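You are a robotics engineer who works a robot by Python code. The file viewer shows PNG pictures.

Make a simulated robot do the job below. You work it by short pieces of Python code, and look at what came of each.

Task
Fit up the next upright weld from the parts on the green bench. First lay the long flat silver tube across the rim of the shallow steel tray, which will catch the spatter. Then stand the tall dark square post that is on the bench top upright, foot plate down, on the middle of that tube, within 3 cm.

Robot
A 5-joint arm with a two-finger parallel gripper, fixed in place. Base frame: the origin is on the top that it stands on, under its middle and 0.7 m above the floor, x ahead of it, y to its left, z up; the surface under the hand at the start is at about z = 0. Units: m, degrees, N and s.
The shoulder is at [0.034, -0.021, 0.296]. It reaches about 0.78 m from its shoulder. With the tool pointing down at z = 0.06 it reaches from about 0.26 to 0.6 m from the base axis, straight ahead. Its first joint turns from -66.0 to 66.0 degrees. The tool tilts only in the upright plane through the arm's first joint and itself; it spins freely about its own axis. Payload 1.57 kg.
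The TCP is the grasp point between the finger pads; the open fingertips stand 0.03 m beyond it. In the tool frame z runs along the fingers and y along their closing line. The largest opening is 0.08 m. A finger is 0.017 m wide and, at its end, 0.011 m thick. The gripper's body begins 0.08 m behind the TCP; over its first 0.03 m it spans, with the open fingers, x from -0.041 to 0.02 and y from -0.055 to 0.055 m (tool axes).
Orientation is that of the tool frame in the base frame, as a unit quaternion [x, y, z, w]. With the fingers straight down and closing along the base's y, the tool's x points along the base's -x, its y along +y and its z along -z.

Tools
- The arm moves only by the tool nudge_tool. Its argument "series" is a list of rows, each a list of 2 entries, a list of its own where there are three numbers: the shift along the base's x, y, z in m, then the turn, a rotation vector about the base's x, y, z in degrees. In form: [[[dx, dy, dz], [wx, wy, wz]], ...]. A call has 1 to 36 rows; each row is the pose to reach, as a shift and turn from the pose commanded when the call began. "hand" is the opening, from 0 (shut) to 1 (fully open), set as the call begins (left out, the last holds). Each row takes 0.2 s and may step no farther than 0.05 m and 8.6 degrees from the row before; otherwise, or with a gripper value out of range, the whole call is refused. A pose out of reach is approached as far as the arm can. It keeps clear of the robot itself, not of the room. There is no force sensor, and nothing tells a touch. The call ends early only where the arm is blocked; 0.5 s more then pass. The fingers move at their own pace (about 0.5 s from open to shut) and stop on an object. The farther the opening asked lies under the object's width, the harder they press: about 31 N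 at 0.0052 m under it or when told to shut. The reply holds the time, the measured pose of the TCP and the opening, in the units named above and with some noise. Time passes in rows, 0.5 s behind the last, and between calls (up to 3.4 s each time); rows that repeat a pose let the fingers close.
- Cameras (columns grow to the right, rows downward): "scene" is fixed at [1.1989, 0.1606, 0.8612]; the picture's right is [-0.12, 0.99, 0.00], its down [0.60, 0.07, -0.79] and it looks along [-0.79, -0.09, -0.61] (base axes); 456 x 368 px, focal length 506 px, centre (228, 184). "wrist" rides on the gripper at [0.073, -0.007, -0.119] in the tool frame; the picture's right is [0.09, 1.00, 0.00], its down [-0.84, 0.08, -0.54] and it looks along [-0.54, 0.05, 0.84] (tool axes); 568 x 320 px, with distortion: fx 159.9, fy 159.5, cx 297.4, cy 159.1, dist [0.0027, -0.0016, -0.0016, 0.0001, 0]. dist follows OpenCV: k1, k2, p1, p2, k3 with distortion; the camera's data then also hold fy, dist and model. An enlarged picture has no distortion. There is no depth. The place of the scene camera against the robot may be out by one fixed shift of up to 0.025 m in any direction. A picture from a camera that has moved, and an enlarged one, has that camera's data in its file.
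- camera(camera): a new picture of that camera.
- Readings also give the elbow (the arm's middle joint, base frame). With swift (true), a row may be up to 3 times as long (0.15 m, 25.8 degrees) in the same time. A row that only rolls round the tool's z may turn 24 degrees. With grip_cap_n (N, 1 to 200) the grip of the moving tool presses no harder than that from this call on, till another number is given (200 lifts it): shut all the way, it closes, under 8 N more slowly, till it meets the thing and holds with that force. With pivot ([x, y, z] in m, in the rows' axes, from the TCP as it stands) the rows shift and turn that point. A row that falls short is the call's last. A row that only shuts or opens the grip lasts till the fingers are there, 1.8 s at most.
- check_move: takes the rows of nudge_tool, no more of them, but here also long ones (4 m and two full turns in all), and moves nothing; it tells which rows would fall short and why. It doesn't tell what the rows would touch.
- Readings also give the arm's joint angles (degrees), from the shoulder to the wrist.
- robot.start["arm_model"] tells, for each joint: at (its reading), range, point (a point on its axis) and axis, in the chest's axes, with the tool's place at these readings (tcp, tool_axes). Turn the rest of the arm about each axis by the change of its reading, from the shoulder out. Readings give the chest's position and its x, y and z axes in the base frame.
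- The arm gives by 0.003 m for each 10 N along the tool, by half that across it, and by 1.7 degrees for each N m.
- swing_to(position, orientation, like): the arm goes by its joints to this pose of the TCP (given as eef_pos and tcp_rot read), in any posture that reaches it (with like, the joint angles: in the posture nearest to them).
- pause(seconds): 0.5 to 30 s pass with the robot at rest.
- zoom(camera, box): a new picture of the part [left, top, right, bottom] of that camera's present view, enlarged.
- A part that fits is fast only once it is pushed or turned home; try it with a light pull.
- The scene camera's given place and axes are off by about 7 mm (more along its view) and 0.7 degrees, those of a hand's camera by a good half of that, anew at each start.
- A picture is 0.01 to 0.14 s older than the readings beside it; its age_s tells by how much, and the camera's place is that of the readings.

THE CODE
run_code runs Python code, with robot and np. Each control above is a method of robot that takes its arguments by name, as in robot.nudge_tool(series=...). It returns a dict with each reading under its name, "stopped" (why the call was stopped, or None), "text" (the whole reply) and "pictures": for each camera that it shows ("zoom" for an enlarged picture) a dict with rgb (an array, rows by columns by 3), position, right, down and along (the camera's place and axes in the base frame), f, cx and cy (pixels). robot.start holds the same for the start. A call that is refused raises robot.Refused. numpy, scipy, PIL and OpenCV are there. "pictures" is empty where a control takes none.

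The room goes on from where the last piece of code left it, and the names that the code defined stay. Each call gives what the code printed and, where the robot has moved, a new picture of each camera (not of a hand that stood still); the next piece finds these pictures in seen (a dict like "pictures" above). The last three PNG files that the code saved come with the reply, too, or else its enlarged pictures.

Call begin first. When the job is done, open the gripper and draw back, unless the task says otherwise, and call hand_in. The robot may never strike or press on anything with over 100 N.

Request:
begin()

```text
The code runs in /workdir/runs/start0.
clock: 0.0
eef_pos: [0.2997, -0.1813, 0.3584]
tcp_rot: [0.0, 1.0, 0.0, 0.0]
opening: 0.0797
joint angles: [31.1, -3.7, 0.0, 94.8, 0.0, 89.0, -31.2]
elbow: [0.0396, -0.0252, 0.5548]
chest position: [0.0014, -0.0008, 0.2957]
chest axes: [[1.0, 0.0, 0.0], [0.0, 1.0, 0.0], [0.0, 0.0, 1.0]]
at 0 s; pictures: scene, wrist
```

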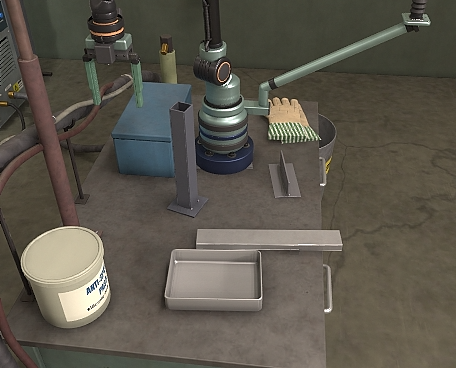

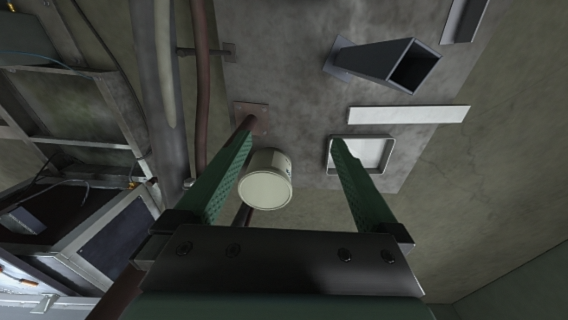

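```python
import json
from PIL import Image
s=robot.start
print({k:v for k,v in s.items() if k not in('pictures','text')})
for c,p in s['pictures'].items():
    print(c,{k:v for k,v in p.items() if k!='rgb'})
z1=robot.zoom(camera='scene',box=[140,190,360,330])
z2=robot.zoom(camera='scene',box=[130,85,260,230])
z3=robot.zoom(camera='scene',box=[0,0,456,368])
for z in (z1,z2,z3):
    print({k:(v if k!='rgb' else v.shape) for k,v in z['pictures']['zoom'].items()})
```

```text
{'stopped': None, 'clock': 0.0, 'eef_pos': [0.2997, -0.1813, 0.3584], 'tcp_rot': [0.0, 1.0, 0.0, 0.0], 'opening': 0.0797, 'joint angles': [31.1, -3.7, 0.0, 94.8, 0.0, 89.0, -31.2], 'elbow': [0.0396, -0.0252, 0.5548], 'chest position': [0.0014, -0.0008, 0.2957], 'chest axes': [[1.0, 0.0, 0.0], [0.0, 1.0, 0.0], [0.0, 0.0, 1.0]], 'arm_model': {'at': [31.14, -3.73, 0.0, 94.77, -0.01, 88.97, -31.15], 'range': [[-64.0, 64.0], [-84.0, 118.0], [0.0, 0.0], [2.0, 147.0], [0.0, 0.0], [-107.0, 124.0], [-172.0, 172.0]], 'point': [[0.0, 0.0, -0.106], [0.0342, -0.0207, 0.0], [0.0299, -0.0181, 0.0771], [0.0403, -0.0243, 0.2586], [0.1234, -0.0746, 0.2807], [0.2994, -0.1809, 0.277], [0.2994, -0.1809, 0.217]], 'axis': [[0.0, 0.0, -1.0], [0.5172, 0.8559, 0.0], [0.0, 0.0, 0.0], [0.5172, 0.8559, 0.0], [0.0, 0.0, 0.0], [0.5172, 0.8559, 0.0], [-0.0002, 0.0001, -1.0]], 'slides': [False, False, False, False, False, False, False], 'tcp': [0.2994, -0.1809, 0.062], 'tool_axes': [[-1.0, -0.0001, 0.0002], [-0.0001, 1.0, 0.0001], [-0.0002, 0.0001, -1.0]]}}
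scene {'position': array([1.1989, 0.1606, 0.8612]), 'right': array([-0.1152,  0.9933,  0.    ]), 'down': array([ 0.6041,  0.07  , -0.7938]), 'along': array([-0.7886, -0.0914, -0.6081]), 'f': 505.5, 'cx': 228.0, 'cy': 184.0, 'age_s': 0.06}
wrist {'position': array([ 0.2265, -0.1876,  0.4772]), 'right': array([-9.280e-02,  9.956e-01,  3.000e-04]), 'down': array([0.8365, 0.0779, 0.5424]), 'along': array([ 0.54  ,  0.0506, -0.8402]), 'f': 159.9, 'cx': 297.4, 'cy': 159.1, 'fy': 159.5, 'dist': array([ 0.0027, -0.0016, -0.0016,  0.0001,  0.    ]), 'model': 'radial', 'age_s': 0.024}
{'position': array([1.1989, 0.1606, 0.8612]), 'right': array([-0.1152,  0.9933,  0.    ]), 'down': array([ 0.6041,  0.07  , -0.7938]), 'along': array([-0.7886, -0.0914, -0.6081]), 'f': 1047.8, 'cx': 182.4, 'cy': 26.5, 'age_s': 0.06, 'rgb': (368, 456, 3)}
{'position': array([1.1989, 0.1606, 0.8612]), 'right': array([-0.1152,  0.9933,  0.    ]), 'down': array([ 0.6041,  0.07  , -0.7938]), 'along': array([-0.7886, -0.0914, -0.6081]), 'f': 1283.0, 'cx': 311.8, 'cy': 251.3, 'age_s': 0.06, 'rgb': (368, 456, 3)}
{'position': array([1.1989, 0.1606, 0.8612]), 'right': array([-0.1152,  0.9933,  0.    ]), 'down': array([ 0.6041,  0.07  , -0.7938]), 'along': array([-0.7886, -0.0914, -0.6081]), 'f': 505.5, 'cx': 228.0, 'cy': 184.0, 'age_s': 0.06, 'rgb': (368, 456, 3)}
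at 0 s; pictures: 002_zoom.png, 003_zoom.png, 004_zoom.png
```

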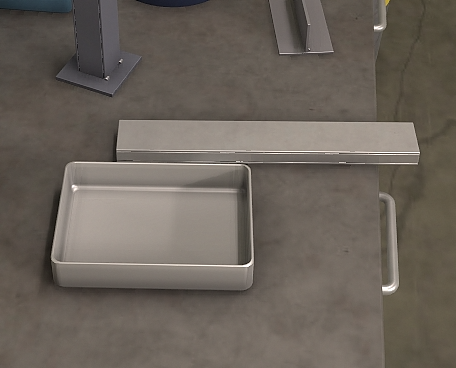

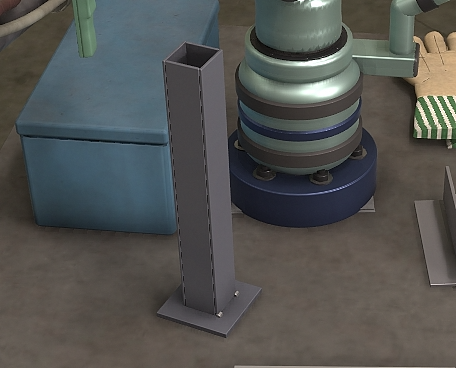

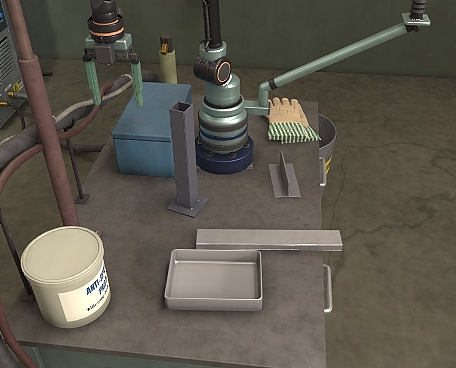

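```python
import cv2
from scipy.spatial.transform import Rotation as R
np.set_printoptions(precision=4,suppress=True)
def ray(p,u,v):
    if 'dist' in p and p.get('dist') is not None:
        K=np.array([[p['f'],0,p['cx']],[0,p.get('fy',p['f']),p['cy']],[0,0,1]])
        xy=cv2.undistortPoints(np.array([[[u,v]]],float),K,np.array(p['dist']))[0,0]
    else:
        xy=[(u-p['cx'])/p['f'],(v-p['cy'])/p.get('fy',p['f'])]
    d=np.array(p['right'])*xy[0]+np.array(p['down'])*xy[1]+np.array(p['along'])
    return np.array(p['position']),d/np.linalg.norm(d)
def onz(p,u,v,z):
    o,d=ray(p,u,v); return o+d*(z-o[2])/d[2]
def proj(p,X):
    X=np.array(X,float)-p['position']
    x=X@p['right'];y=X@p['down'];z=X@p['along']
    x/=z;y/=z
    if p.get('dist') is not None:
        k1,k2,p1,p2,k3=p['dist'];r2=x*x+y*y
        c=1+k1*r2+k2*r2*r2+k3*r2**3
        x,y=x*c+2*p1*x*y+p2*(r2+2*x*x),y*c+p1*(r2+2*y*y)+2*p2*x*y
    return np.array([x*p['f']+p['cx'],y*p.get('fy',p['f'])+p['cy']])
def tri(*obs):
    A=np.zeros((3,3));b=np.zeros(3);rs=[]
    for p,u,v in obs:
        o,d=ray(p,u,v);M=np.eye(3)-np.outer(d,d);A+=M;b+=M@o;rs.append((o,M))
    X=np.linalg.solve(A,b)
    return X,[round(float(np.linalg.norm(M@(X-o))),4) for o,M in rs]
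Z1=z1['pictures']['zoom'];Z2=z2['pictures']['zoom']
print('tube top',[onz(Z1,*q,0.02) for q in [(119,121),(414,123),(419,152),(117,150)]])
print('tube bot',[onz(Z1,*q,0.0) for q in [(419,164),(117,161)]])
print('tray rim',[onz(Z1,*q,0.04) for q in [(66,162),(251,164),(254,266),(51,263)]])
print('tray bot',[onz(Z1,*q,0.0) for q in [(250,290),(55,287)]])
print('foot',[onz(Z2,*q,0.005) for q in [(157,313),(226,333),(262,288)]])
print('post top',[onz(Z2,*q,0.24) for q in [(164,61),(200,68),(220,49),(185,42)]])
w1=robot.zoom(camera='wrist',box=[310,0,500,190])
W1=w1['pictures']['zoom'];print({k:(v if k!='rgb' else v.shape) for k,v in W1.items()})
```

```text
tube top [array([ 0.299 , -0.0191,  0.02  ]), array([0.2623, 0.3268, 0.02  ]), array([0.3109, 0.3296, 0.02  ]), array([ 0.3475, -0.0134,  0.02  ])]
tube bot [array([0.3098, 0.3324, 0.    ]), array([ 0.3451, -0.0146,  0.    ])]
tray rim [array([ 0.3928, -0.062 ,  0.04  ]), array([0.3724, 0.1408, 0.04  ]), array([0.5141, 0.1528, 0.04  ]), array([ 0.5336, -0.0482,  0.04  ])]
tray bot [array([0.5121, 0.1502, 0.    ]), array([ 0.5313, -0.0477,  0.    ])]
foot [array([ 0.211 , -0.1148,  0.005 ]), array([ 0.2338, -0.0388,  0.005 ]), array([ 0.158 , -0.0131,  0.005 ])]
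post top [array([ 0.1032, -0.1133,  0.24  ]), array([ 0.1129, -0.0754,  0.24  ]), array([ 0.0726, -0.0626,  0.24  ]), array([ 0.0622, -0.1003,  0.24  ])]
{'position': array([ 0.2265, -0.1876,  0.4772]), 'right': array([-0.0928,  0.9956,  0.0003]), 'down': array([0.8365, 0.0779, 0.5424]), 'along': array([ 0.54  ,  0.0506, -0.8402]), 'f': 268.1, 'cx': 103.4, 'cy': 266.3, 'age_s': 0.024, 'rgb': (319, 568, 3)}
at 0 s; pictures: 005_zoom.png
```

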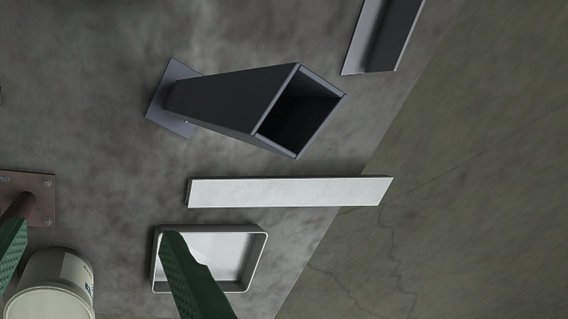

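```python
for a,b in [((164,61),(252,134)),((200,68),(296,158)),((220,49),(346,94)),((185,42),(299,63))]:
    print('post top',tri((Z2,*a),(W1,*b)))
for a,b in [((157,313),(145,117)),((226,333),(188,137))]:
    print('foot',tri((Z2,*a),(W1,*b)))
for a,b in [((119,121),(191,179)),((414,123),(393,177)),((419,152),(378,205)),((117,150),(188,207))]:
    print('tube',tri((Z1,*a),(W1,*b)))
for a,b in [((66,162),(156,225)),((251,164),(269,229)),((254,266),(246,293)),((51,263),(152,293))]:
    print('tray',tri((Z1,*a),(W1,*b)))
print([onz(W1,*q,0.005) for q in [(145,117),(188,137),(171,57)]])
```

```text
post top (array([ 0.2339, -0.0904,  0.3075]), [0.0106, 0.0106])
post top (array([ 0.244 , -0.0568,  0.3067]), [0.0115, 0.0115])
post top (array([ 0.2091, -0.0447,  0.3059]), [0.0116, 0.0116])
post top (array([ 0.1989, -0.0783,  0.3066]), [0.011, 0.011])
foot (array([ 0.2464, -0.1151,  0.0314]), [0.0099, 0.0099])
foot (array([ 0.2662, -0.0431,  0.0273]), [0.0113, 0.0113])
tube (array([ 0.3252, -0.025 ,  0.0379]), [0.0115, 0.0115])
tube (array([0.2917, 0.3131, 0.031 ]), [0.015, 0.015])
tube (array([0.3395, 0.3162, 0.0327]), [0.0139, 0.0139])
tube (array([ 0.3721, -0.0186,  0.0384]), [0.0104, 0.0104])
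tray (array([ 0.4057, -0.0691,  0.0485]), [0.0103, 0.0103])
tray (array([0.3938, 0.1311, 0.0509]), [0.0125, 0.0125])
tray (array([0.5338, 0.1426, 0.0536]), [0.0122, 0.0122])
tray (array([ 0.5492, -0.0518,  0.0557]), [0.0081, 0.0081])
[array([ 0.2512, -0.1208,  0.005 ]), array([ 0.2725, -0.0474,  0.005 ]), array([ 0.1755, -0.0976,  0.005 ])]
at 0 s; pictures: none, as the robot has not moved
```

```python
cmd={'p':np.array([0.2997,-0.1813,0.3584]),'R':R.from_quat([0,1,0,0])}
R0=R.from_quat([0,1,0,0])
def Rz(yaw): return R.from_euler('z',yaw,degrees=True)*R0
def rows_to(p,Rt=None,step=0.03,astep=6,smooth=True,hold=0):
    p=np.array(p,float); Rt=cmd['R'] if Rt is None else Rt
    d=p-cmd['p']; w=(Rt*cmd['R'].inv()).as_rotvec(degrees=True)
    k=1.5 if smooth else 1
    n=int(max(1,np.ceil(k*np.linalg.norm(d)/step),np.ceil(k*np.linalg.norm(w)/astep)))
    ts=np.arange(1,n+1)/n
    if smooth: ts=3*ts**2-2*ts**3
    return [[(d*t).tolist(),(w*t).tolist()] for t in list(ts)+[1]*hold],p,Rt
def show(r):
    Rm=R.from_quat(r['tcp_rot']); e=(Rm*R0.inv()).as_rotvec(degrees=True)
    print('t',r['clock'],'pos',r['eef_pos'],'rot',e.round(2),'open',r['opening'],'stopped',r['stopped'],'J',r['joint angles'],'cmd',cmd['p'])
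def go(p,Rt=None,step=0.03,astep=6,smooth=True,hold=1,**kw):
    rows,p,Rt=rows_to(p,Rt,step,astep,smooth,hold)
    assert len(rows)<=36,len(rows)
    r=robot.nudge_tool(series=rows,**kw)
    cmd['p']=p;cmd['R']=Rt
    show(r)
    if r['stopped']: raise RuntimeError(r['text'])
    return r
def chk(p,Rt=None):
    rows,p,Rt=rows_to(p,Rt,0.05,8,False)
    print(robot.check_move(series=rows)['text'])
r=go([0.2997,-0.1813,0.42])
VA=robot.zoom(camera='wrist',box=[310,0,500,190])['pictures']['zoom']
r=go([0.33,0.0,0.42])
VB0=r['pictures']['wrist']
print(r['text'])
```

```text
t 1.4 pos [0.3004, -0.1809, 0.4188] rot [0. 0. 0.] open 0.0797 stopped None J [31.2, -1.5, 0.0, 80.7, 0.0, 100.8, -31.2] cmd [ 0.2997 -0.1813  0.42  ]
t 3.8 pos [0.3284, 0.0011, 0.4195] rot [0. 0. 0.] open 0.0797 stopped None J [-0.1, -6.0, 0.0, 85.1, 0.0, 100.9, 0.1] cmd [0.33 0.   0.42]
Traceback (most recent call last):
  File "code4", line 30, in <module>
    VB0=r['pictures']['wrist']
        ~~~~~~~~~~~~~^^^^^^^^^
KeyError: 'wrist'
at 4 s; pictures: scene, wrist, 007_zoom.png
```

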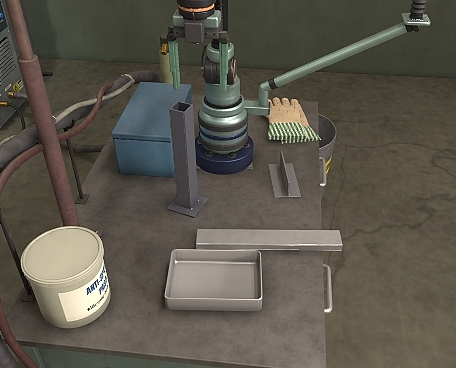

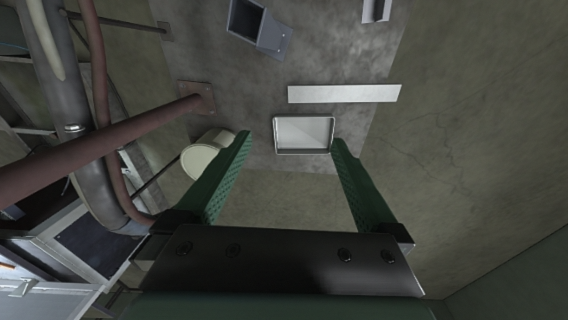

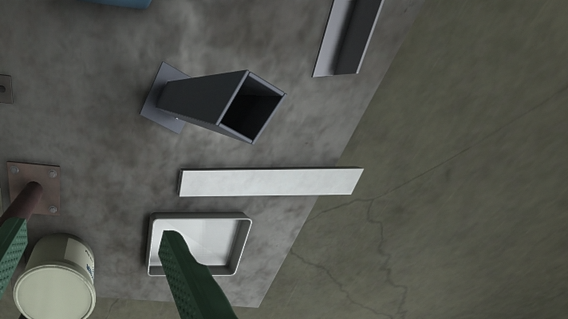

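```python
def wz(box,cam='wrist'):
    return robot.zoom(camera=cam,box=box)['pictures']['zoom']
VB1=wz([265,75,415,160])
VB2=wz([205,0,315,62])
print({k:(v if k!='rgb' else v.shape) for k,v in VB1.items()})
```

```text
{'position': array([ 0.2561, -0.0057,  0.5387]), 'right': array([-0.0914,  0.9958, -0.0007]), 'down': array([0.8365, 0.0772, 0.5425]), 'along': array([ 0.5402,  0.049 , -0.8401]), 'f': 599.8, 'cx': 124.2, 'cy': 315.1, 'age_s': 0.033, 'rgb': (319, 568, 3)}
at 4 s; pictures: 010_zoom.png, 011_zoom.png
```

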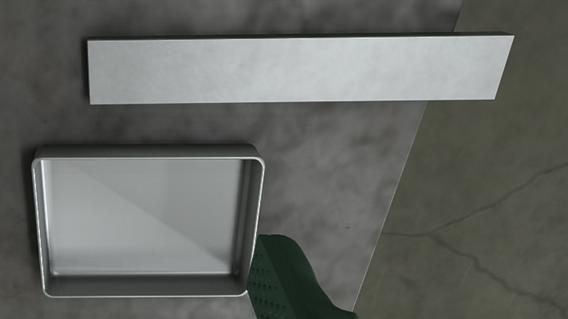

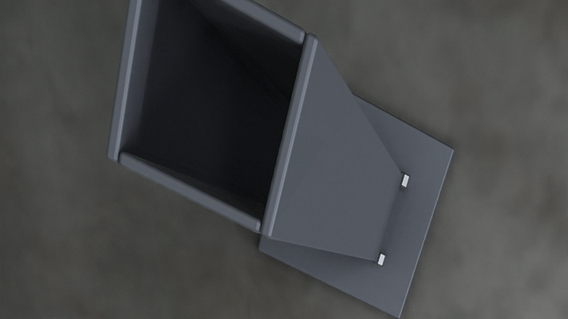

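```python
for a,b in [((191,179),(88,40)),((393,177),(515,35)),((378,205),(494,99)),((188,207),(90,104))]:
    print('tube',tri((W1,*a),(VB1,*b)))
for a,b in [((346,94),(318,37)),((296,158),(270,237)),((252,134),(107,159))]:
    print('post top',tri((W1,*a),(VB2,*b)))
print('foot',tri((W1,188,137),(VB2,399,318)))
r=go([0.33,0.15,0.42])
r=go([0.33,0.15,0.22])
VC=robot.camera(camera='wrist')['pictures']['wrist']
VC1=wz([150,40,400,200])
```

```text
tube (array([ 0.3343, -0.0281,  0.0147]), [0.0002, 0.0002])
tube (array([0.2994, 0.3116, 0.0141]), [0.0002, 0.0002])
tube (array([0.3475, 0.3133, 0.0185]), [0.0002, 0.0002])
tube (array([ 0.3813, -0.0231,  0.0225]), [0.0005, 0.0005])
post top (array([ 0.2133, -0.0453,  0.2897]), [0.0003, 0.0003])
post top (array([ 0.2506, -0.0575,  0.2896]), [0.0001, 0.0001])
post top (array([ 0.2391, -0.094 ,  0.2933]), [0.0001, 0.0001])
foot (array([ 0.2737, -0.0473,  0.0044]), [0.0011, 0.0011])
t 5.8 pos [0.3298, 0.1504, 0.4188] rot [0. 0. 0.] open 0.0797 stopped None J [-24.4, 1.3, 0.0, 77.8, 0.0, 101.0, 24.3] cmd [0.33 0.15 0.42]
t 8.0 pos [0.3302, 0.1504, 0.2191] rot [0. 0. 0.] open 0.0797 stopped None J [-24.5, 4.2, 0.0, 112.9, 0.0, 62.9, 24.5] cmd [0.33 0.15 0.22]
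at 8 s; pictures: scene, wrist, 015_zoom.png
```

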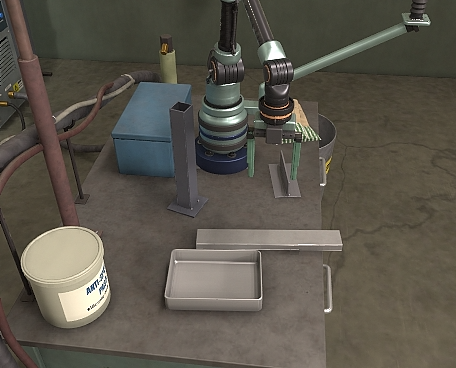

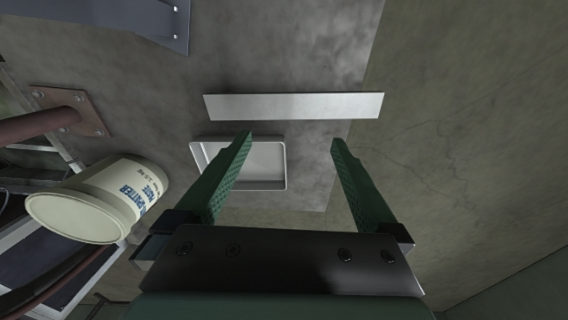

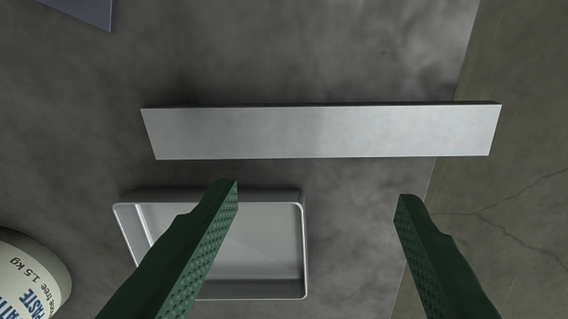

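```python
T=[]
for a,b,c in [((191,179),(88,40),(140.5,109)),((393,177),(515,35),(502,104)),((378,205),(494,99),(488.5,155)),((188,207),(90,104),(156,159.5))]:
    X=tri((W1,*a),(VB1,*b),(VC1,*c));print('tube',X,tri((VB1,*b),(VC1,*c)));T.append(X[0])
T=np.array(T);print(T.mean(0),np.linalg.norm(T[1]-T[0]),np.linalg.norm(T[2]-T[3]),np.linalg.norm(T[3]-T[0]),np.linalg.norm(T[2]-T[1]))
d=T[1]+T[2]-T[0]-T[3];print('yaw',np.degrees(np.arctan2(-d[0],d[1])))
for b,c in [((30,158),(111,203)),((266,157),(304,202)),((247,296),(308,299))]:
    print('tray',tri((VB1,*b),(VC1,*c)))
for z in (0.035,0.04,0.045):
    print(z,[onz(VB1,*q,z) for q in [(30,158),(266,157),(247,296),(43,297)]])
print('foot',tri((VB2,399,318),(VC1,110,32),(W1,188,137)))
S1=wz([290,215,350,265],'scene')
S2=wz([160,215,240,280],'scene')
```

```text
tube (array([ 0.3338, -0.0287,  0.0179]), [0.0005, 0.0008, 0.0005]) (array([ 0.3334, -0.0278,  0.0205]), [0.0001, 0.0001])
tube (array([0.2994, 0.3131, 0.0126]), [0.0004, 0.0004, 0.0005]) (array([0.3003, 0.3186, 0.0027]), [0.0001, 0.0001])
tube (array([0.348 , 0.3163, 0.0153]), [0.0003, 0.0011, 0.0008]) (array([0.3506, 0.3228, 0.0038]), [0.0006, 0.0006])
tube (array([ 0.3817, -0.0228,  0.0213]), [0.0006, 0.0006, 0.0002]) (array([ 0.3824, -0.0233,  0.0201]), [0.0, 0.0])
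[0.3407 0.1445 0.0168] 0.34358068892120214 0.3408624344909607 0.048380155383383514 0.04878019077552467
yaw 5.708281622006501
tray (array([ 0.4276, -0.0707,  0.0375]), [0.0003, 0.0003])
tray (array([0.4102, 0.1307, 0.0322]), [0.0005, 0.0005])
tray (array([0.5482, 0.1425, 0.0339]), [0.0009, 0.0009])
0.035 [array([ 0.4282, -0.0712,  0.035 ]), array([0.4088, 0.1296, 0.035 ]), array([0.5468, 0.1414, 0.035 ]), array([ 0.5663, -0.0575,  0.035 ])]
0.04 [array([ 0.4264, -0.0705,  0.04  ]), array([0.4073, 0.1282, 0.04  ]), array([0.5439, 0.1399, 0.04  ]), array([ 0.5632, -0.057 ,  0.04  ])]
0.045 [array([ 0.4247, -0.0699,  0.045 ]), array([0.4058, 0.1269, 0.045 ]), array([0.541 , 0.1385, 0.045 ]), array([ 0.5601, -0.0565,  0.045 ])]
foot (array([ 0.2737, -0.0476,  0.006 ]), [0.001, 0.0004, 0.0013])
at 8 s; pictures: 017_zoom.png, 018_zoom.png
```

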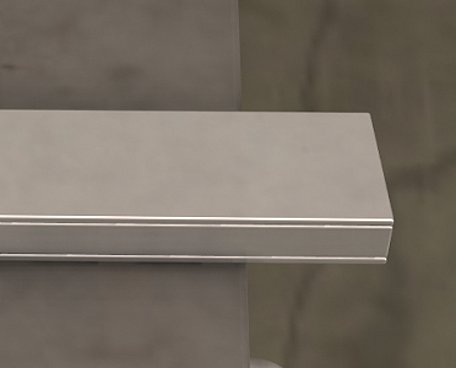

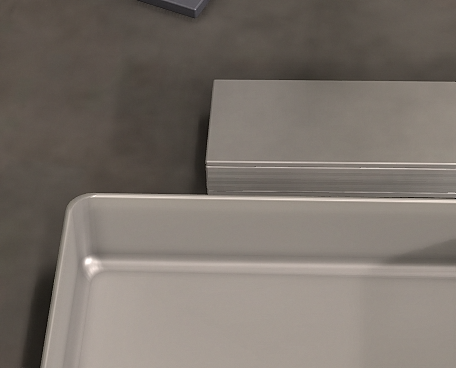

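```python
def pose_of(r): return np.array(r['eef_pos']),R.from_quat(r['tcp_rot'])
r=go([0.341,0.145,0.22],Rz(-84.3),astep=8)
r=robot.pause(seconds=0.5);show(r)
VD=robot.camera(camera='wrist')['pictures']['wrist']
print([proj(VD,t) for t in T])
```

```text
t 11.6 pos [0.3401, 0.1463, 0.2196] rot [  0.25  -0.13 -84.32] open 0.0797 stopped None J [-23.2, 5.6, 0.0, 111.2, 0.0, 63.0, 107.5] cmd [0.341 0.145 0.22 ]
t 12.1 pos [0.34, 0.1462, 0.2194] rot [  0.25  -0.13 -84.25] open 0.0797 stopped None J [-23.2, 5.6, 0.0, 111.2, 0.0, 62.9, 107.4] cmd [0.341 0.145 0.22 ]
[array([280.77  , 171.6157]), array([290.1225, -29.6363]), array([325.1925, -23.9007]), array([299.9828, 173.4465])]
at 12 s; pictures: scene, wrist
```

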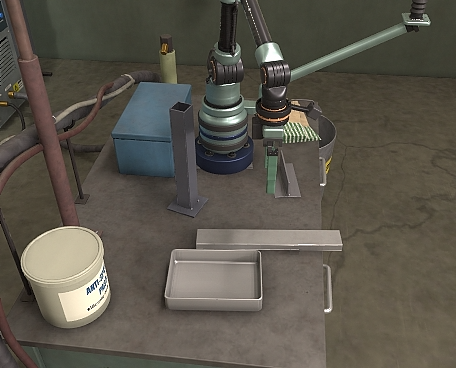

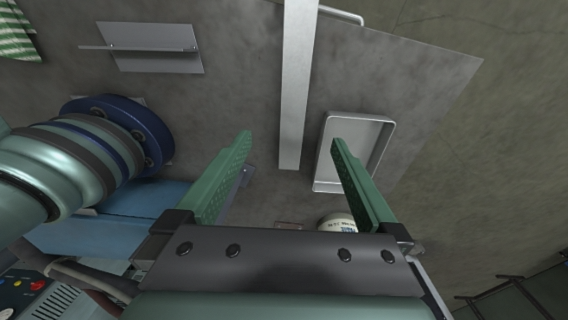

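```python
VD1=wz([240,100,420,200])
VD2=wz([240,0,360,70])
```

```text
at 12 s; pictures: 023_zoom.png, 024_zoom.png
```

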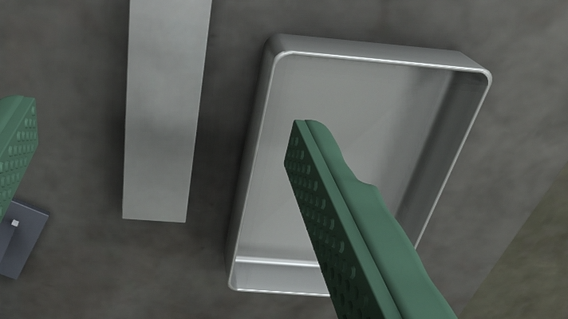

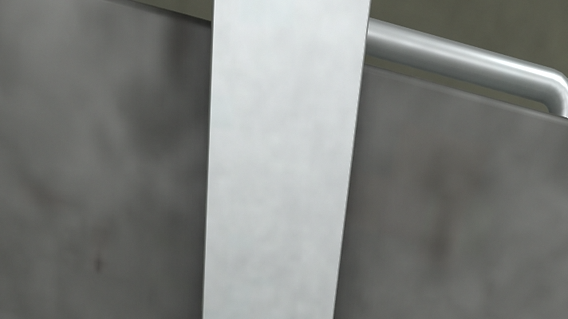

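```python
from scipy.optimize import least_squares
# nominal mount from start
P0=robot.start['pictures']['wrist']
def cam_axes(p):
    M=np.array([p['right'],p['down'],p['along']]).T
    U,_,Vt=np.linalg.svd(M);return U@Vt
def corr(p,c):
    M=cam_axes(p);q=dict(p)
    q['position']=np.array(p['position'])+M@c[:3]
    M2=M@R.from_rotvec(c[3:6]).as_matrix()
    q['right'],q['down'],q['along']=M2.T
    return q
obs={
 't0':[(W1,191,179),(VB1,88,40),(VC1,140.5,109),(VD1,122.5,218.5),(VA,183,170)],
 't1':[(W1,393,177),(VB1,515,35),(VC1,502,104),(VA,364,168)],
 't2':[(W1,378,205),(VB1,494,99),(VC1,488.5,155),(VA,351,194)],
 't3':[(W1,188,207),(VB1,90,104),(VC1,156,159.5),(VD1,186,222.5),(VA,180,196)],
 'r0':[(VB1,30,158),(VC1,111,203),(VD1,228,290)],
 'r1':[(VB1,266,157),(VC1,304,202),(VD1,275,51)],
 'r2':[(VB1,247,296),(VC1,308,299),(VD1,495,70)],
 'f0':[(VB2,399,318),(VC1,110,32),(W1,188,137),(VD1,49,215),(VA,180,133)],
 'p0':[(W1,346,94),(VB2,318,37),(VA,287,94)],
 'p1':[(W1,296,158),(VB2,270,237),(VA,252,144)],
 'p2':[(W1,252,134),(VB2,107,159),(VA,216,125)],
 'p3':[(W1,299,63),(VA,247,69)],
}
def BA(obs,zp={}):
    names=list(obs);X0=np.array([tri(*obs[n])[0] for n in names])
    def res(x):
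        c=x[:6];X=x[6:].reshape(-1,3);o=[]
        for n,P in zip(names,X):
            for p,u,v in obs[n]:
                o+=list((proj(corr(p,c),P)-[u,v])/(p['f']*0.003))
            if n in zp:o.append((P[2]-zp[n][0])/zp[n][1])
        return np.r_[o,c[:3]/0.004,c[3:]/0.007]
    s=least_squares(res,np.r_[np.zeros(6),X0.ravel()],loss='soft_l1')
    print('c',s.x[:3],np.degrees(s.x[3:6]),'rms',np.sqrt(np.mean(s.fun**2)))
    return s.x[:6],dict(zip(names,s.x[6:].reshape(-1,3)))
C,PT=BA(obs)
for k,v in PT.items():print(k,v)
C,PT=BA(obs,{k:(0.02,0.002) for k in('t0','t1','t2','t3')})
for k,v in PT.items():print(k,v)
T=np.array([PT['t%d'%i] for i in range(4)]);print(T.mean(0),np.linalg.norm(T[1]-T[0]),np.linalg.norm(T[3]-T[0]))
d=T[1]+T[2]-T[0]-T[3];print('yaw',np.degrees(np.arctan2(-d[0],d[1])))
print('tray',(PT['r0']+PT['r2'])/2)
print('post',np.mean([PT['p%d'%i] for i in range(4)],0))
for q in [(215,5),(370,5),(205,315),(335,315)]: print(onz(corr(VD2,C),*q,0.02))
```

```text
c [0.0057 0.0006 0.    ] [-0.2415  0.1155  0.1899] rms 0.9035977110808446
t0 [ 0.3346 -0.0211  0.02  ]
t1 [0.3008 0.3192 0.0161]
t2 [0.3495 0.3231 0.0183]
t3 [ 0.3831 -0.0152  0.0218]
r0 [ 0.4285 -0.0636  0.0383]
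r1 [0.408  0.1361 0.0416]
r2 [0.547  0.1487 0.0382]
f0 [ 0.2749 -0.0396  0.0068]
p0 [ 0.214  -0.0385  0.2899]
p1 [ 0.2513 -0.0508  0.2899]
p2 [ 0.2398 -0.0873  0.2931]
p3 [ 0.2032 -0.0759  0.294 ]
c [0.0049 0.0004 0.0005] [-0.2237  0.216   0.2364] rms 0.8912900804461548
t0 [ 0.3345 -0.0208  0.0198]
t1 [0.3003 0.317  0.0195]
t2 [0.3489 0.3219 0.0199]
t3 [ 0.3831 -0.0152  0.021 ]
r0 [ 0.4282 -0.0634  0.038 ]
r1 [0.4077 0.1361 0.0415]
r2 [0.5468 0.1487 0.0379]
f0 [ 0.2749 -0.0394  0.0064]
p0 [ 0.214  -0.0388  0.2895]
p1 [ 0.2514 -0.0511  0.2894]
p2 [ 0.2399 -0.0876  0.2925]
p3 [ 0.2032 -0.0759  0.2929]
[0.3417 0.1507 0.02  ] 0.3396180053657702 0.04892880670148526
yaw 5.782234878362277
tray [0.4875 0.0427 0.0379]
post [ 0.2271 -0.0633  0.2911]
[0.3046 0.2794 0.02  ]
[0.3526 0.2888 0.02  ]
[0.3135 0.1941 0.02  ]
[0.362  0.2034 0.02  ]
at 12 s; pictures: none, as the robot has not moved
```

```python
r=go([0.3425,0.1507,0.075],Rz(-84.2),step=0.025,hand=0.9)
r=robot.pause(seconds=0.5);show(r)
VE=wz([200,40,400,200])
p,Rm=pose_of(r)
Vc=corr(VE,C)
for sy in(-1,1):
    for sx in(-1,1):
        print(sy,sx,proj(Vc,p+Rm.apply([sx*0.0085,sy*r['opening']/2,0.03])))
print([proj(Vc,t) for t in T])
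SE=wz([220,180,330,270],'scene')
```

```text
t 14.4 pos [0.3435, 0.15, 0.0734] rot [  0.    -0.13 -84.25] open 0.0718 stopped None J [-23.7, 26.0, 0.0, 117.4, 0.0, 36.5, 107.9] cmd [0.3425 0.1507 0.075 ]
t 14.9 pos [0.3432, 0.1502, 0.0735] rot [  0.    -0.13 -84.25] open 0.0718 stopped None J [-23.7, 25.9, 0.0, 117.4, 0.0, 36.5, 107.9] cmd [0.3425 0.1507 0.075 ]
-1 -1 [201.3245 208.1882]
-1 1 [199.9799 177.9467]
1 -1 [335.8029 218.7053]
1 1 [342.0884 189.7918]
[array([225.8306, 360.972 ]), array([ 227.7421, -378.5823]), array([ 394.1602, -349.843 ]), array([282.3141, 364.4158])]
at 15 s; pictures: scene, wrist, 027_zoom.png, 028_zoom.png
```

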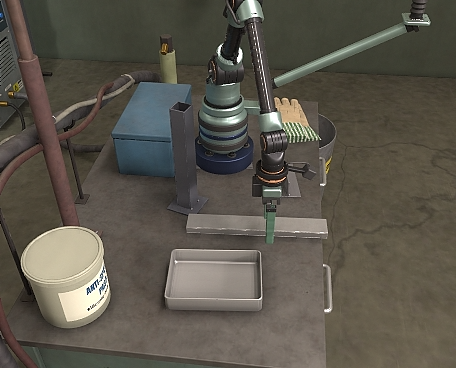

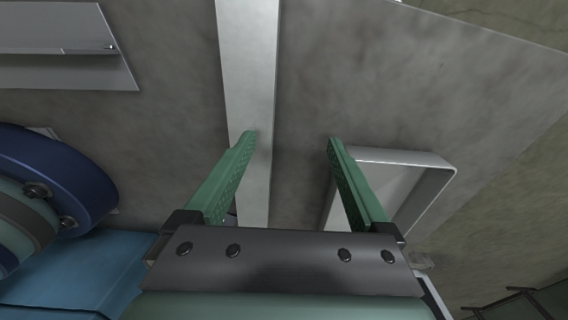

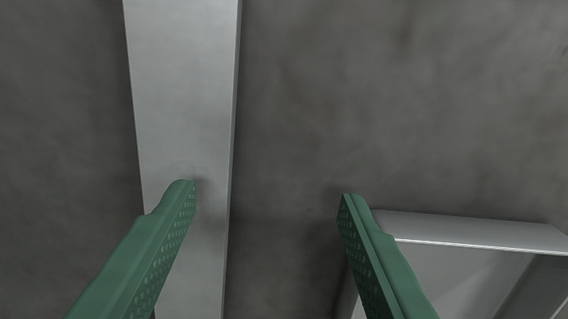

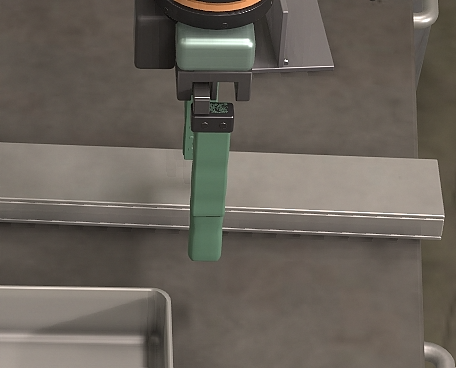

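```python
r=go([0.3425,0.1507,0.22],step=0.025)
r=robot.pause(seconds=0.5);show(r)
VF=wz([200,90,420,210])
SF=wz([155,180,275,260],'scene')
SF2=wz([140,190,360,330],'scene')
```

```text
t 17.2 pos [0.3426, 0.1524, 0.2218] rot [  0.    -0.13 -84.25] open 0.0718 stopped None J [-23.9, 6.5, 0.0, 109.9, 0.0, 63.5, 108.1] cmd [0.3425 0.1507 0.22  ]
t 17.7 pos [0.3427, 0.1522, 0.2215] rot [  0.    -0.13 -84.25] open 0.0718 stopped None J [-23.9, 6.6, 0.0, 109.9, 0.0, 63.4, 108.1] cmd [0.3425 0.1507 0.22  ]
at 18 s; pictures: scene, wrist, 032_zoom.png, 033_zoom.png, 034_zoom.png
```

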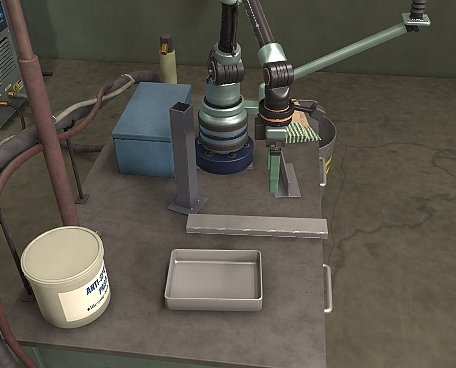

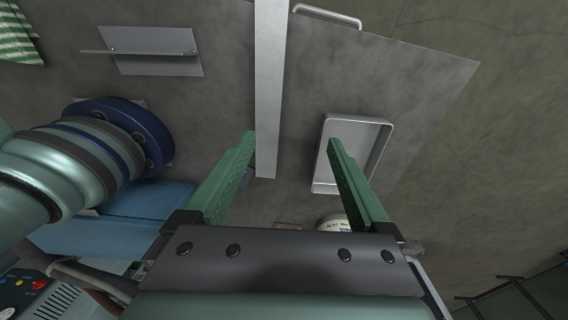

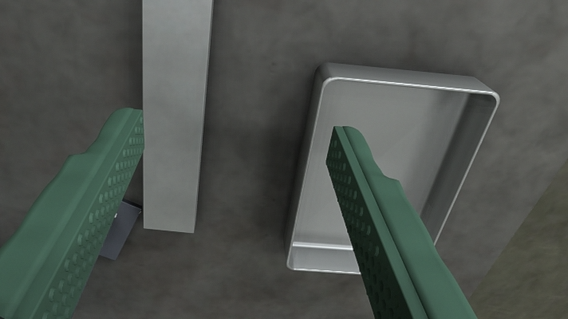

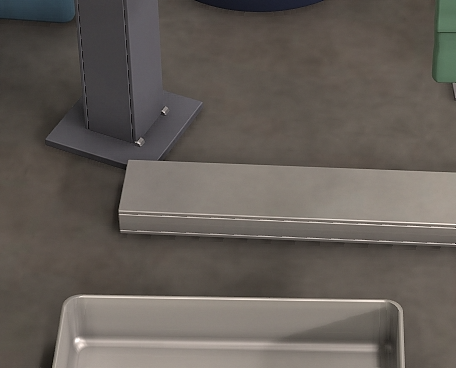

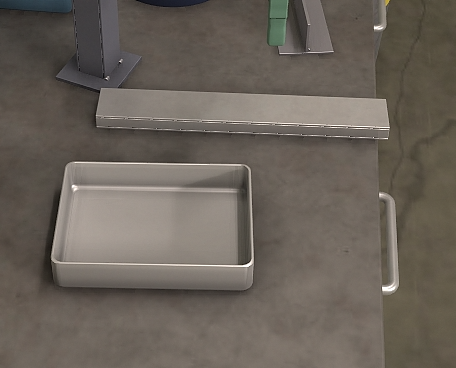

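```python
old=np.array([onz(Z1,*q,0.02) for q in [(119,121),(414,123),(419,152),(117,150)]])
new=np.array([onz(SF2,*q,0.02) for q in [(100.5,88),(386,99),(389,126.5),(96,115)]])
print(new-old); Tn=T+(new-old); print(Tn,Tn.mean(0))
d=Tn[1]+Tn[2]-Tn[0]-Tn[3];print('yaw',np.degrees(np.arctan2(-d[0],d[1])))
Vc=corr(VF,C)
a=onz(Vc,144,229,0.02);b=onz(Vc,194,233,0.02);print(a,b)
a2=onz(Vc,141.5,2,0.02);b2=onz(Vc,211,2,0.02);print(a2,b2)
print('foot',onz(Vc,141,208,0.006))
r=go([0.31,0.115,0.22],Rz(0),astep=8)
r=robot.pause(seconds=0.5);show(r)
VG=wz([160,40,410,200])
```

```text
[[-0.0562 -0.0322  0.    ]
 [-0.0393 -0.0312 -0.    ]
 [-0.0391 -0.0323  0.    ]
 [-0.0557 -0.0346  0.    ]]
[[ 0.2783 -0.0531  0.0198]
 [ 0.2609  0.2859  0.0195]
 [ 0.3098  0.2896  0.0199]
 [ 0.3274 -0.0497  0.021 ]] [0.2941 0.1182 0.02  ]
yaw 2.9445709867086265
[ 0.2796 -0.0541  0.02  ] [ 0.3291 -0.0501  0.02  ]
[0.2671 0.1571 0.02  ] [0.3161 0.1666 0.02  ]
foot [ 0.273  -0.0395  0.006 ]
t 21.3 pos [0.3112, 0.1168, 0.2191] rot [-0.11  0.11 -0.11] open 0.0718 stopped None J [-20.5, -2.3, 0.0, 120.2, 0.0, 62.2, 20.5] cmd [0.31  0.115 0.22 ]
t 21.8 pos [0.3112, 0.1168, 0.2192] rot [-0.11  0.   -0.23] open 0.0718 stopped None J [-20.5, -2.4, 0.0, 120.3, 0.0, 62.1, 20.6] cmd [0.31  0.115 0.22 ]
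at 22 s; pictures: scene, wrist, 038_zoom.png
```

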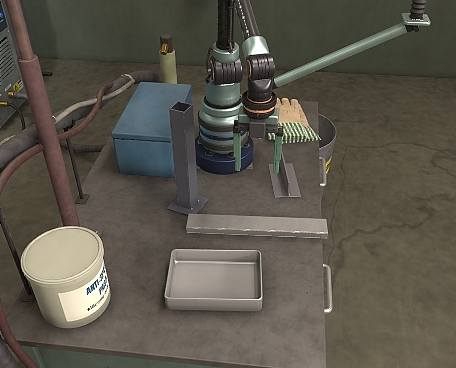

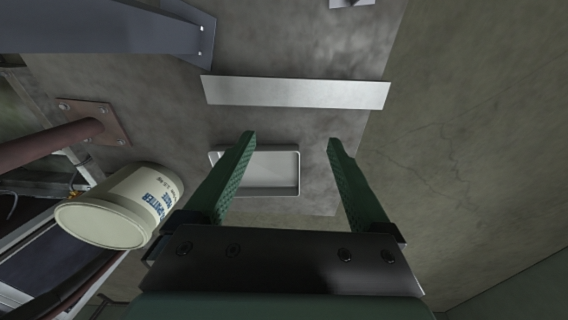

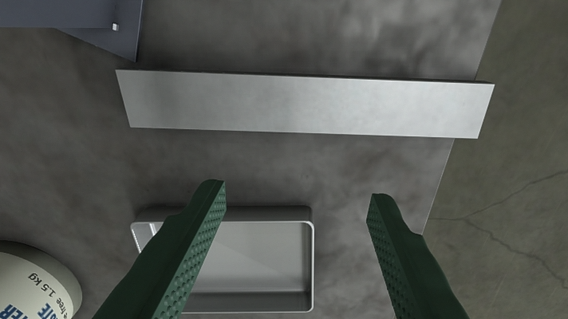

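```python
Vc=corr(VG,C)
Tg=np.array([onz(Vc,*q,0.02) for q in [(116,70),(495,84),(477.5,138),(130.5,127)]]);print(Tg,Tg.mean(0))
d=Tg[1]+Tg[2]-Tg[0]-Tg[3];print('yaw',np.degrees(np.arctan2(-d[0],d[1])))
r=go([0.2945,0.118,0.22],Rz(-87.0),astep=8)
r=go([0.2945,0.118,0.075],step=0.025,hand=1.0)
r=robot.pause(seconds=0.5);show(r)
VE=wz([200,40,400,200])
Vc=corr(VE,C)
print([proj(Vc,Tg[0]*(1-t)+Tg[1]*t) for t in (0.4,0.5,0.6)],[proj(Vc,Tg[3]*(1-t)+Tg[2]*t) for t in (0.4,0.5,0.6)])
```

```text
[[ 0.2825 -0.0511  0.02  ]
 [ 0.263   0.2885  0.02  ]
 [ 0.3117  0.291   0.02  ]
 [ 0.3316 -0.0487  0.02  ]] [0.2972 0.1199 0.02  ]
yaw 3.3196006300512746
t 25.6 pos [0.2937, 0.1188, 0.2197] rot [ -0.13   0.   -87.  ] open 0.0718 stopped None J [-21.9, -5.7, 0.0, 123.5, 0.0, 62.2, 108.9] cmd [0.2945 0.118  0.22  ]
t 27.7 pos [0.2942, 0.118, 0.073] rot [ -0.13   0.   -87.  ] open 0.0802 stopped None J [-21.9, 17.3, 0.0, 131.4, 0.0, 31.2, 108.9] cmd [0.2945 0.118  0.075 ]
t 28.2 pos [0.2942, 0.1179, 0.0732] rot [ -0.13   0.   -87.  ] open 0.0802 stopped None J [-21.9, 17.3, 0.0, 131.5, 0.0, 31.2, 108.9] cmd [0.2945 0.118  0.075 ]
[array([231.4518, 224.5661]), array([231.791 , 173.5258]), array([232.2066, 110.9797])] [array([308.6272, 230.5131]), array([316.5921, 180.7824]), array([326.3246, 120.0155])]
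at 28 s; pictures: scene, wrist, 043_zoom.png
```

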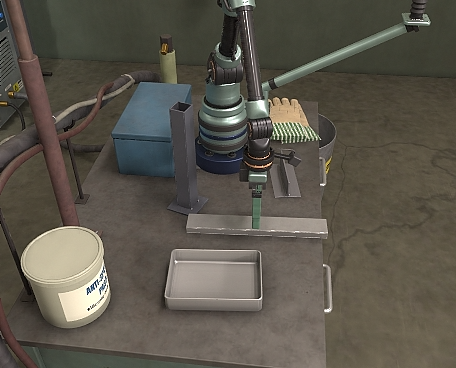

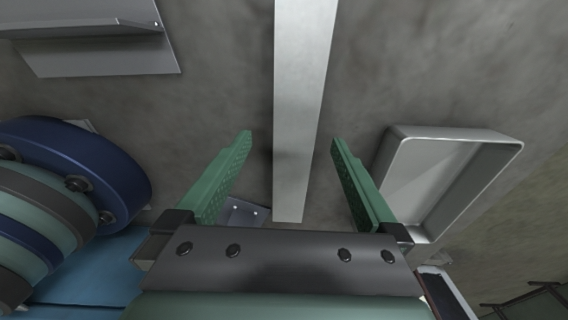

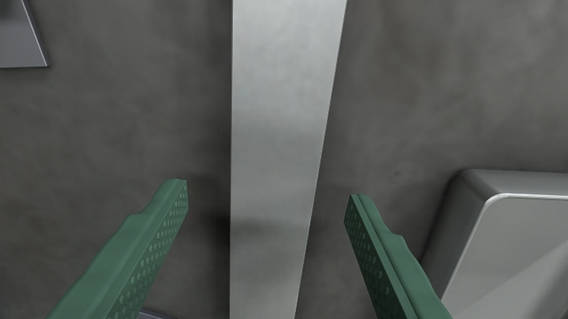

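```python
r=go([0.2968,0.1195,0.036],Rz(-86.8),step=0.015)
r=robot.pause(seconds=0.5);show(r)
VE=wz([200,40,400,200])
SE=wz([175,170,335,260],'scene')
```

```text
t 29.3 pos [0.2965, 0.1197, 0.0351] rot [ -0.13   0.   -87.  ] open 0.0802 stopped None J [-21.9, 26.1, 0.0, 129.9, 0.0, 24.1, 108.9] cmd [0.2968 0.1195 0.036 ]
t 29.8 pos [0.2967, 0.1198, 0.0353] rot [ -0.13   0.   -87.  ] open 0.0802 stopped None J [-21.9, 26.0, 0.0, 129.9, 0.0, 24.1, 108.9] cmd [0.2968 0.1195 0.036 ]
at 30 s; pictures: scene, wrist, 047_zoom.png, 048_zoom.png
```

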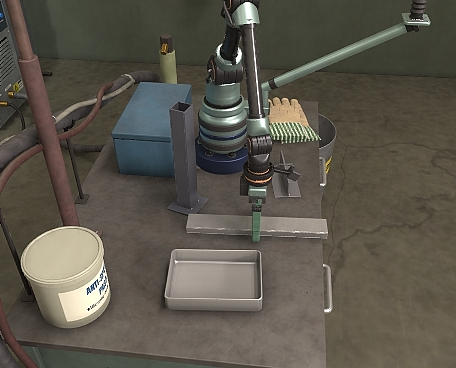

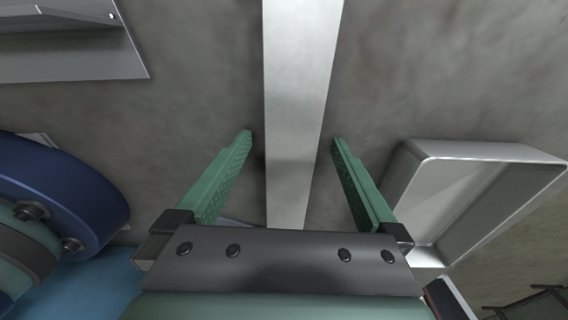

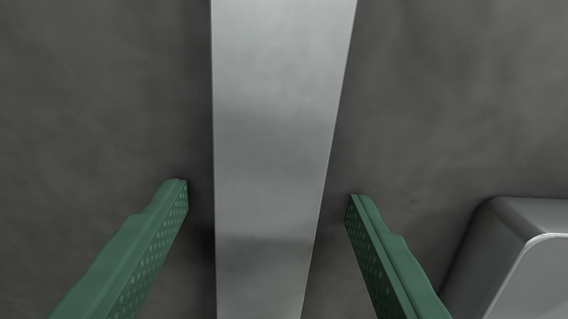

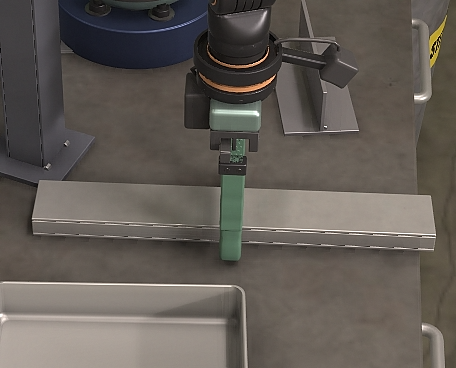

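```python
def grip(h,n=4,**kw):
    r=robot.nudge_tool(series=[[[0,0,0],[0,0,0]]]*n,hand=h,**kw);show(r);return r
r=grip(0.7,2)
r=grip(0.0,5)
r=go([0.2985,0.1195,0.06],step=0.008)
r=robot.pause(seconds=0.5);show(r)
VE=wz([200,40,400,200])
SE=wz([175,170,335,260],'scene')
```

```text
t 30.8 pos [0.2967, 0.1198, 0.0353] rot [ -0.13   0.   -87.  ] open 0.0559 stopped None J [-21.9, 26.0, 0.0, 129.9, 0.0, 24.1, 108.9] cmd [0.2968 0.1195 0.036 ]
t 32.2 pos [0.2965, 0.1197, 0.0352] rot [ -0.13   0.   -86.92] open 0.0499 stopped None J [-21.9, 26.1, 0.0, 129.8, 0.0, 24.2, 108.8] cmd [0.2968 0.1195 0.036 ]
t 33.5 pos [0.2978, 0.1201, 0.0579] rot [ -0.13   0.   -86.92] open 0.0499 stopped None J [-21.9, 21.3, 0.0, 130.2, 0.0, 28.7, 108.9] cmd [0.2985 0.1195 0.06  ]
t 34.0 pos [0.2979, 0.1202, 0.0577] rot [ -0.13   0.   -86.92] open 0.0499 stopped None J [-21.9, 21.3, 0.0, 130.1, 0.0, 28.6, 108.9] cmd [0.2985 0.1195 0.06  ]
at 34 s; pictures: scene, wrist, 054_zoom.png, 055_zoom.png
```

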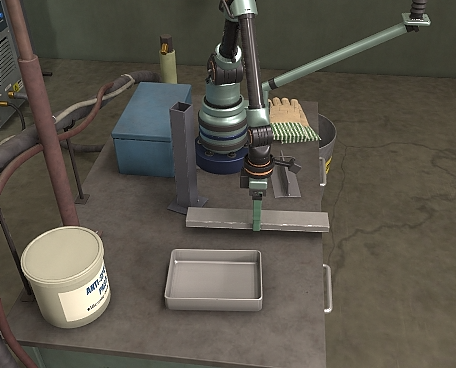

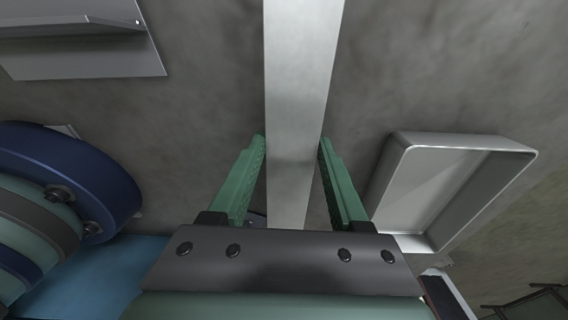

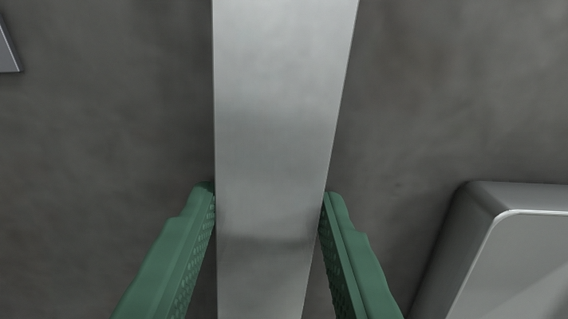

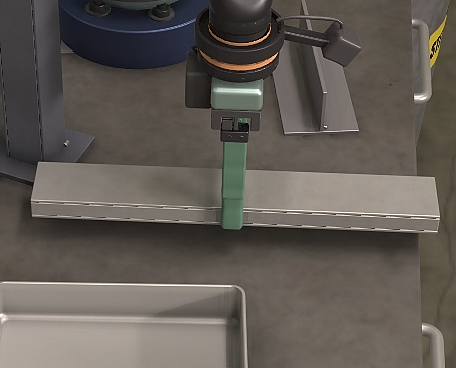

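```python
S0=robot.start['pictures']['scene']
print('bucket top',tri((corr(P0,C),265,189),(corr(VC,C),74,217)), 'rim', [onz(corr(P0,C),*q,0.14) for q in [(238,189),(292,189),(265,171),(265,210)]])
print('bucket base',onz(corr(VC,C),168,175,0.0),onz(corr(VC,C),160,163,0.0),onz(corr(VC,C),165,188,0.0))
r=go([0.34,0.12,0.115],step=0.015,hold=0)
r=go([0.4875,0.043,0.115],Rz(-84.2),step=0.02)
r=robot.pause(seconds=0.5);show(r)
VH=wz([180,40,420,220])
SH=wz([100,190,310,330],'scene')
```

```text
bucket top (array([ 0.5472, -0.2426,  0.1467]), [0.001, 0.001]) rim [array([ 0.5618, -0.3205,  0.14  ]), array([ 0.5485, -0.1668,  0.14  ]), array([ 0.49  , -0.2425,  0.14  ]), array([ 0.6465, -0.2454,  0.14  ])]
bucket base [ 0.5562 -0.1714  0.    ] [ 0.5176 -0.178   0.    ] [ 0.6058 -0.1963  0.    ]
t 35.8 pos [0.34, 0.1176, 0.1155] rot [ -0.13   0.   -86.92] open 0.0499 stopped None J [-19.3, 16.7, 0.0, 120.6, 0.0, 42.8, 106.2] cmd [0.34  0.12  0.115]
t 38.7 pos [0.4861, 0.0433, 0.1139] rot [  0.     0.13 -84.09] open 0.0499 stopped None J [-5.2, 40.2, 0.0, 83.5, 0.0, 56.3, 89.3] cmd [0.4875 0.043  0.115 ]
t 39.2 pos [0.4859, 0.0435, 0.1137] rot [  0.     0.13 -84.09] open 0.0499 stopped None J [-5.2, 40.2, 0.0, 83.6, 0.0, 56.2, 89.3] cmd [0.4875 0.043  0.115 ]
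at 39 s; pictures: scene, wrist, 060_zoom.png, 061_zoom.png
```

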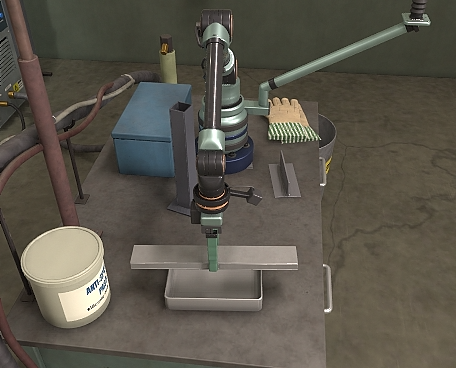

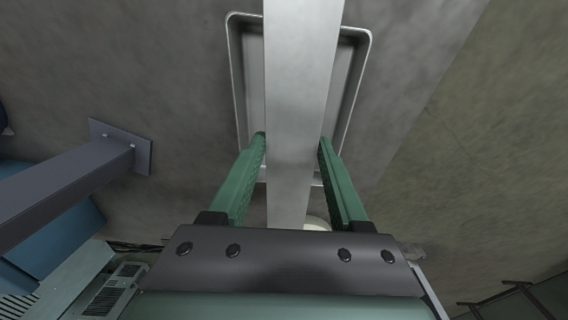

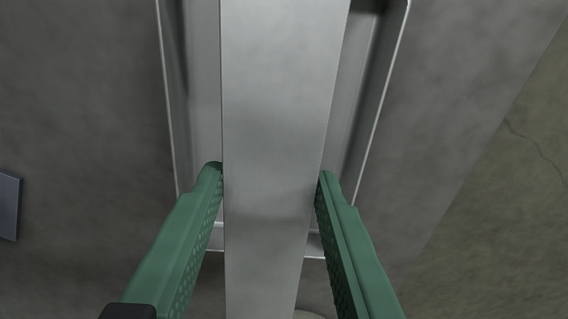

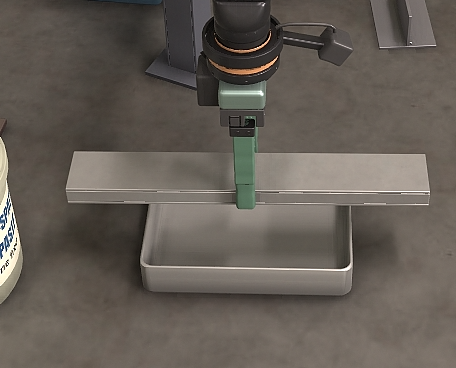

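```python
Vc=corr(VH,C)
for z in(0.036,0.04,0.044):
    a=onz(Vc,155,2,z);b=onz(Vc,411,2,z);a2=onz(Vc,175,180,z);b2=onz(Vc,358,190,z);print(z,a,b,a2,b2)
r=go([0.4885,0.043,0.085],step=0.012)
for z in(0.081,0.079,0.077,0.0755,0.074):
    r=go([0.4885,0.043,z],step=0.012,hold=2)
VH=wz([180,0,420,200])
SH=wz([120,230,310,330],'scene')
```

```text
0.036 [0.4088 0.115  0.036 ] [0.5497 0.1426 0.036 ] [0.4192 0.0038 0.036 ] [0.5614 0.0224 0.036 ]
0.04 [0.4102 0.1151 0.04  ] [0.5482 0.1421 0.04  ] [0.4204 0.0061 0.04  ] [0.5598 0.0243 0.04  ]
0.044 [0.4116 0.1151 0.044 ] [0.5468 0.1416 0.044 ] [0.4217 0.0084 0.044 ] [0.5581 0.0263 0.044 ]
t 40.4 pos [0.4869, 0.0443, 0.0836] rot [  0.     0.   -84.09] open 0.0499 stopped None J [-5.2, 44.0, 0.0, 83.8, 0.0, 52.2, 89.3] cmd [0.4885 0.043  0.085 ]
t 41.1 pos [0.4884, 0.0423, 0.0796] rot [  0.     0.13 -84.09] open 0.0499 stopped None J [-5.1, 44.5, 0.0, 83.8, 0.0, 51.7, 89.2] cmd [0.4885 0.043  0.081 ]
t 41.8 pos [0.4884, 0.0427, 0.0759] rot [  0.     0.13 -84.09] open 0.0499 stopped None J [-5.1, 44.9, 0.0, 83.6, 0.0, 51.6, 89.2] cmd [0.4885 0.043  0.079 ]
t 42.5 pos [0.4882, 0.0429, 0.0746] rot [  0.     0.13 -84.09] open 0.0499 stopped None J [-5.1, 45.1, 0.0, 83.6, 0.0, 51.4, 89.2] cmd [0.4885 0.043  0.077 ]
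t 43.2 pos [0.4882, 0.0429, 0.0746] rot [  0.     0.13 -84.09] open 0.0499 stopped None J [-5.1, 45.1, 0.0, 83.6, 0.0, 51.4, 89.2] cmd [0.4885 0.043  0.0755]
t 43.9 pos [0.4882, 0.0429, 0.0746] rot [  0.     0.13 -84.09] open 0.0499 stopped None J [-5.1, 45.1, 0.0, 83.6, 0.0, 51.4, 89.2] cmd [0.4885 0.043  0.074 ]
at 44 s; pictures: scene, wrist, 069_zoom.png, 070_zoom.png
```

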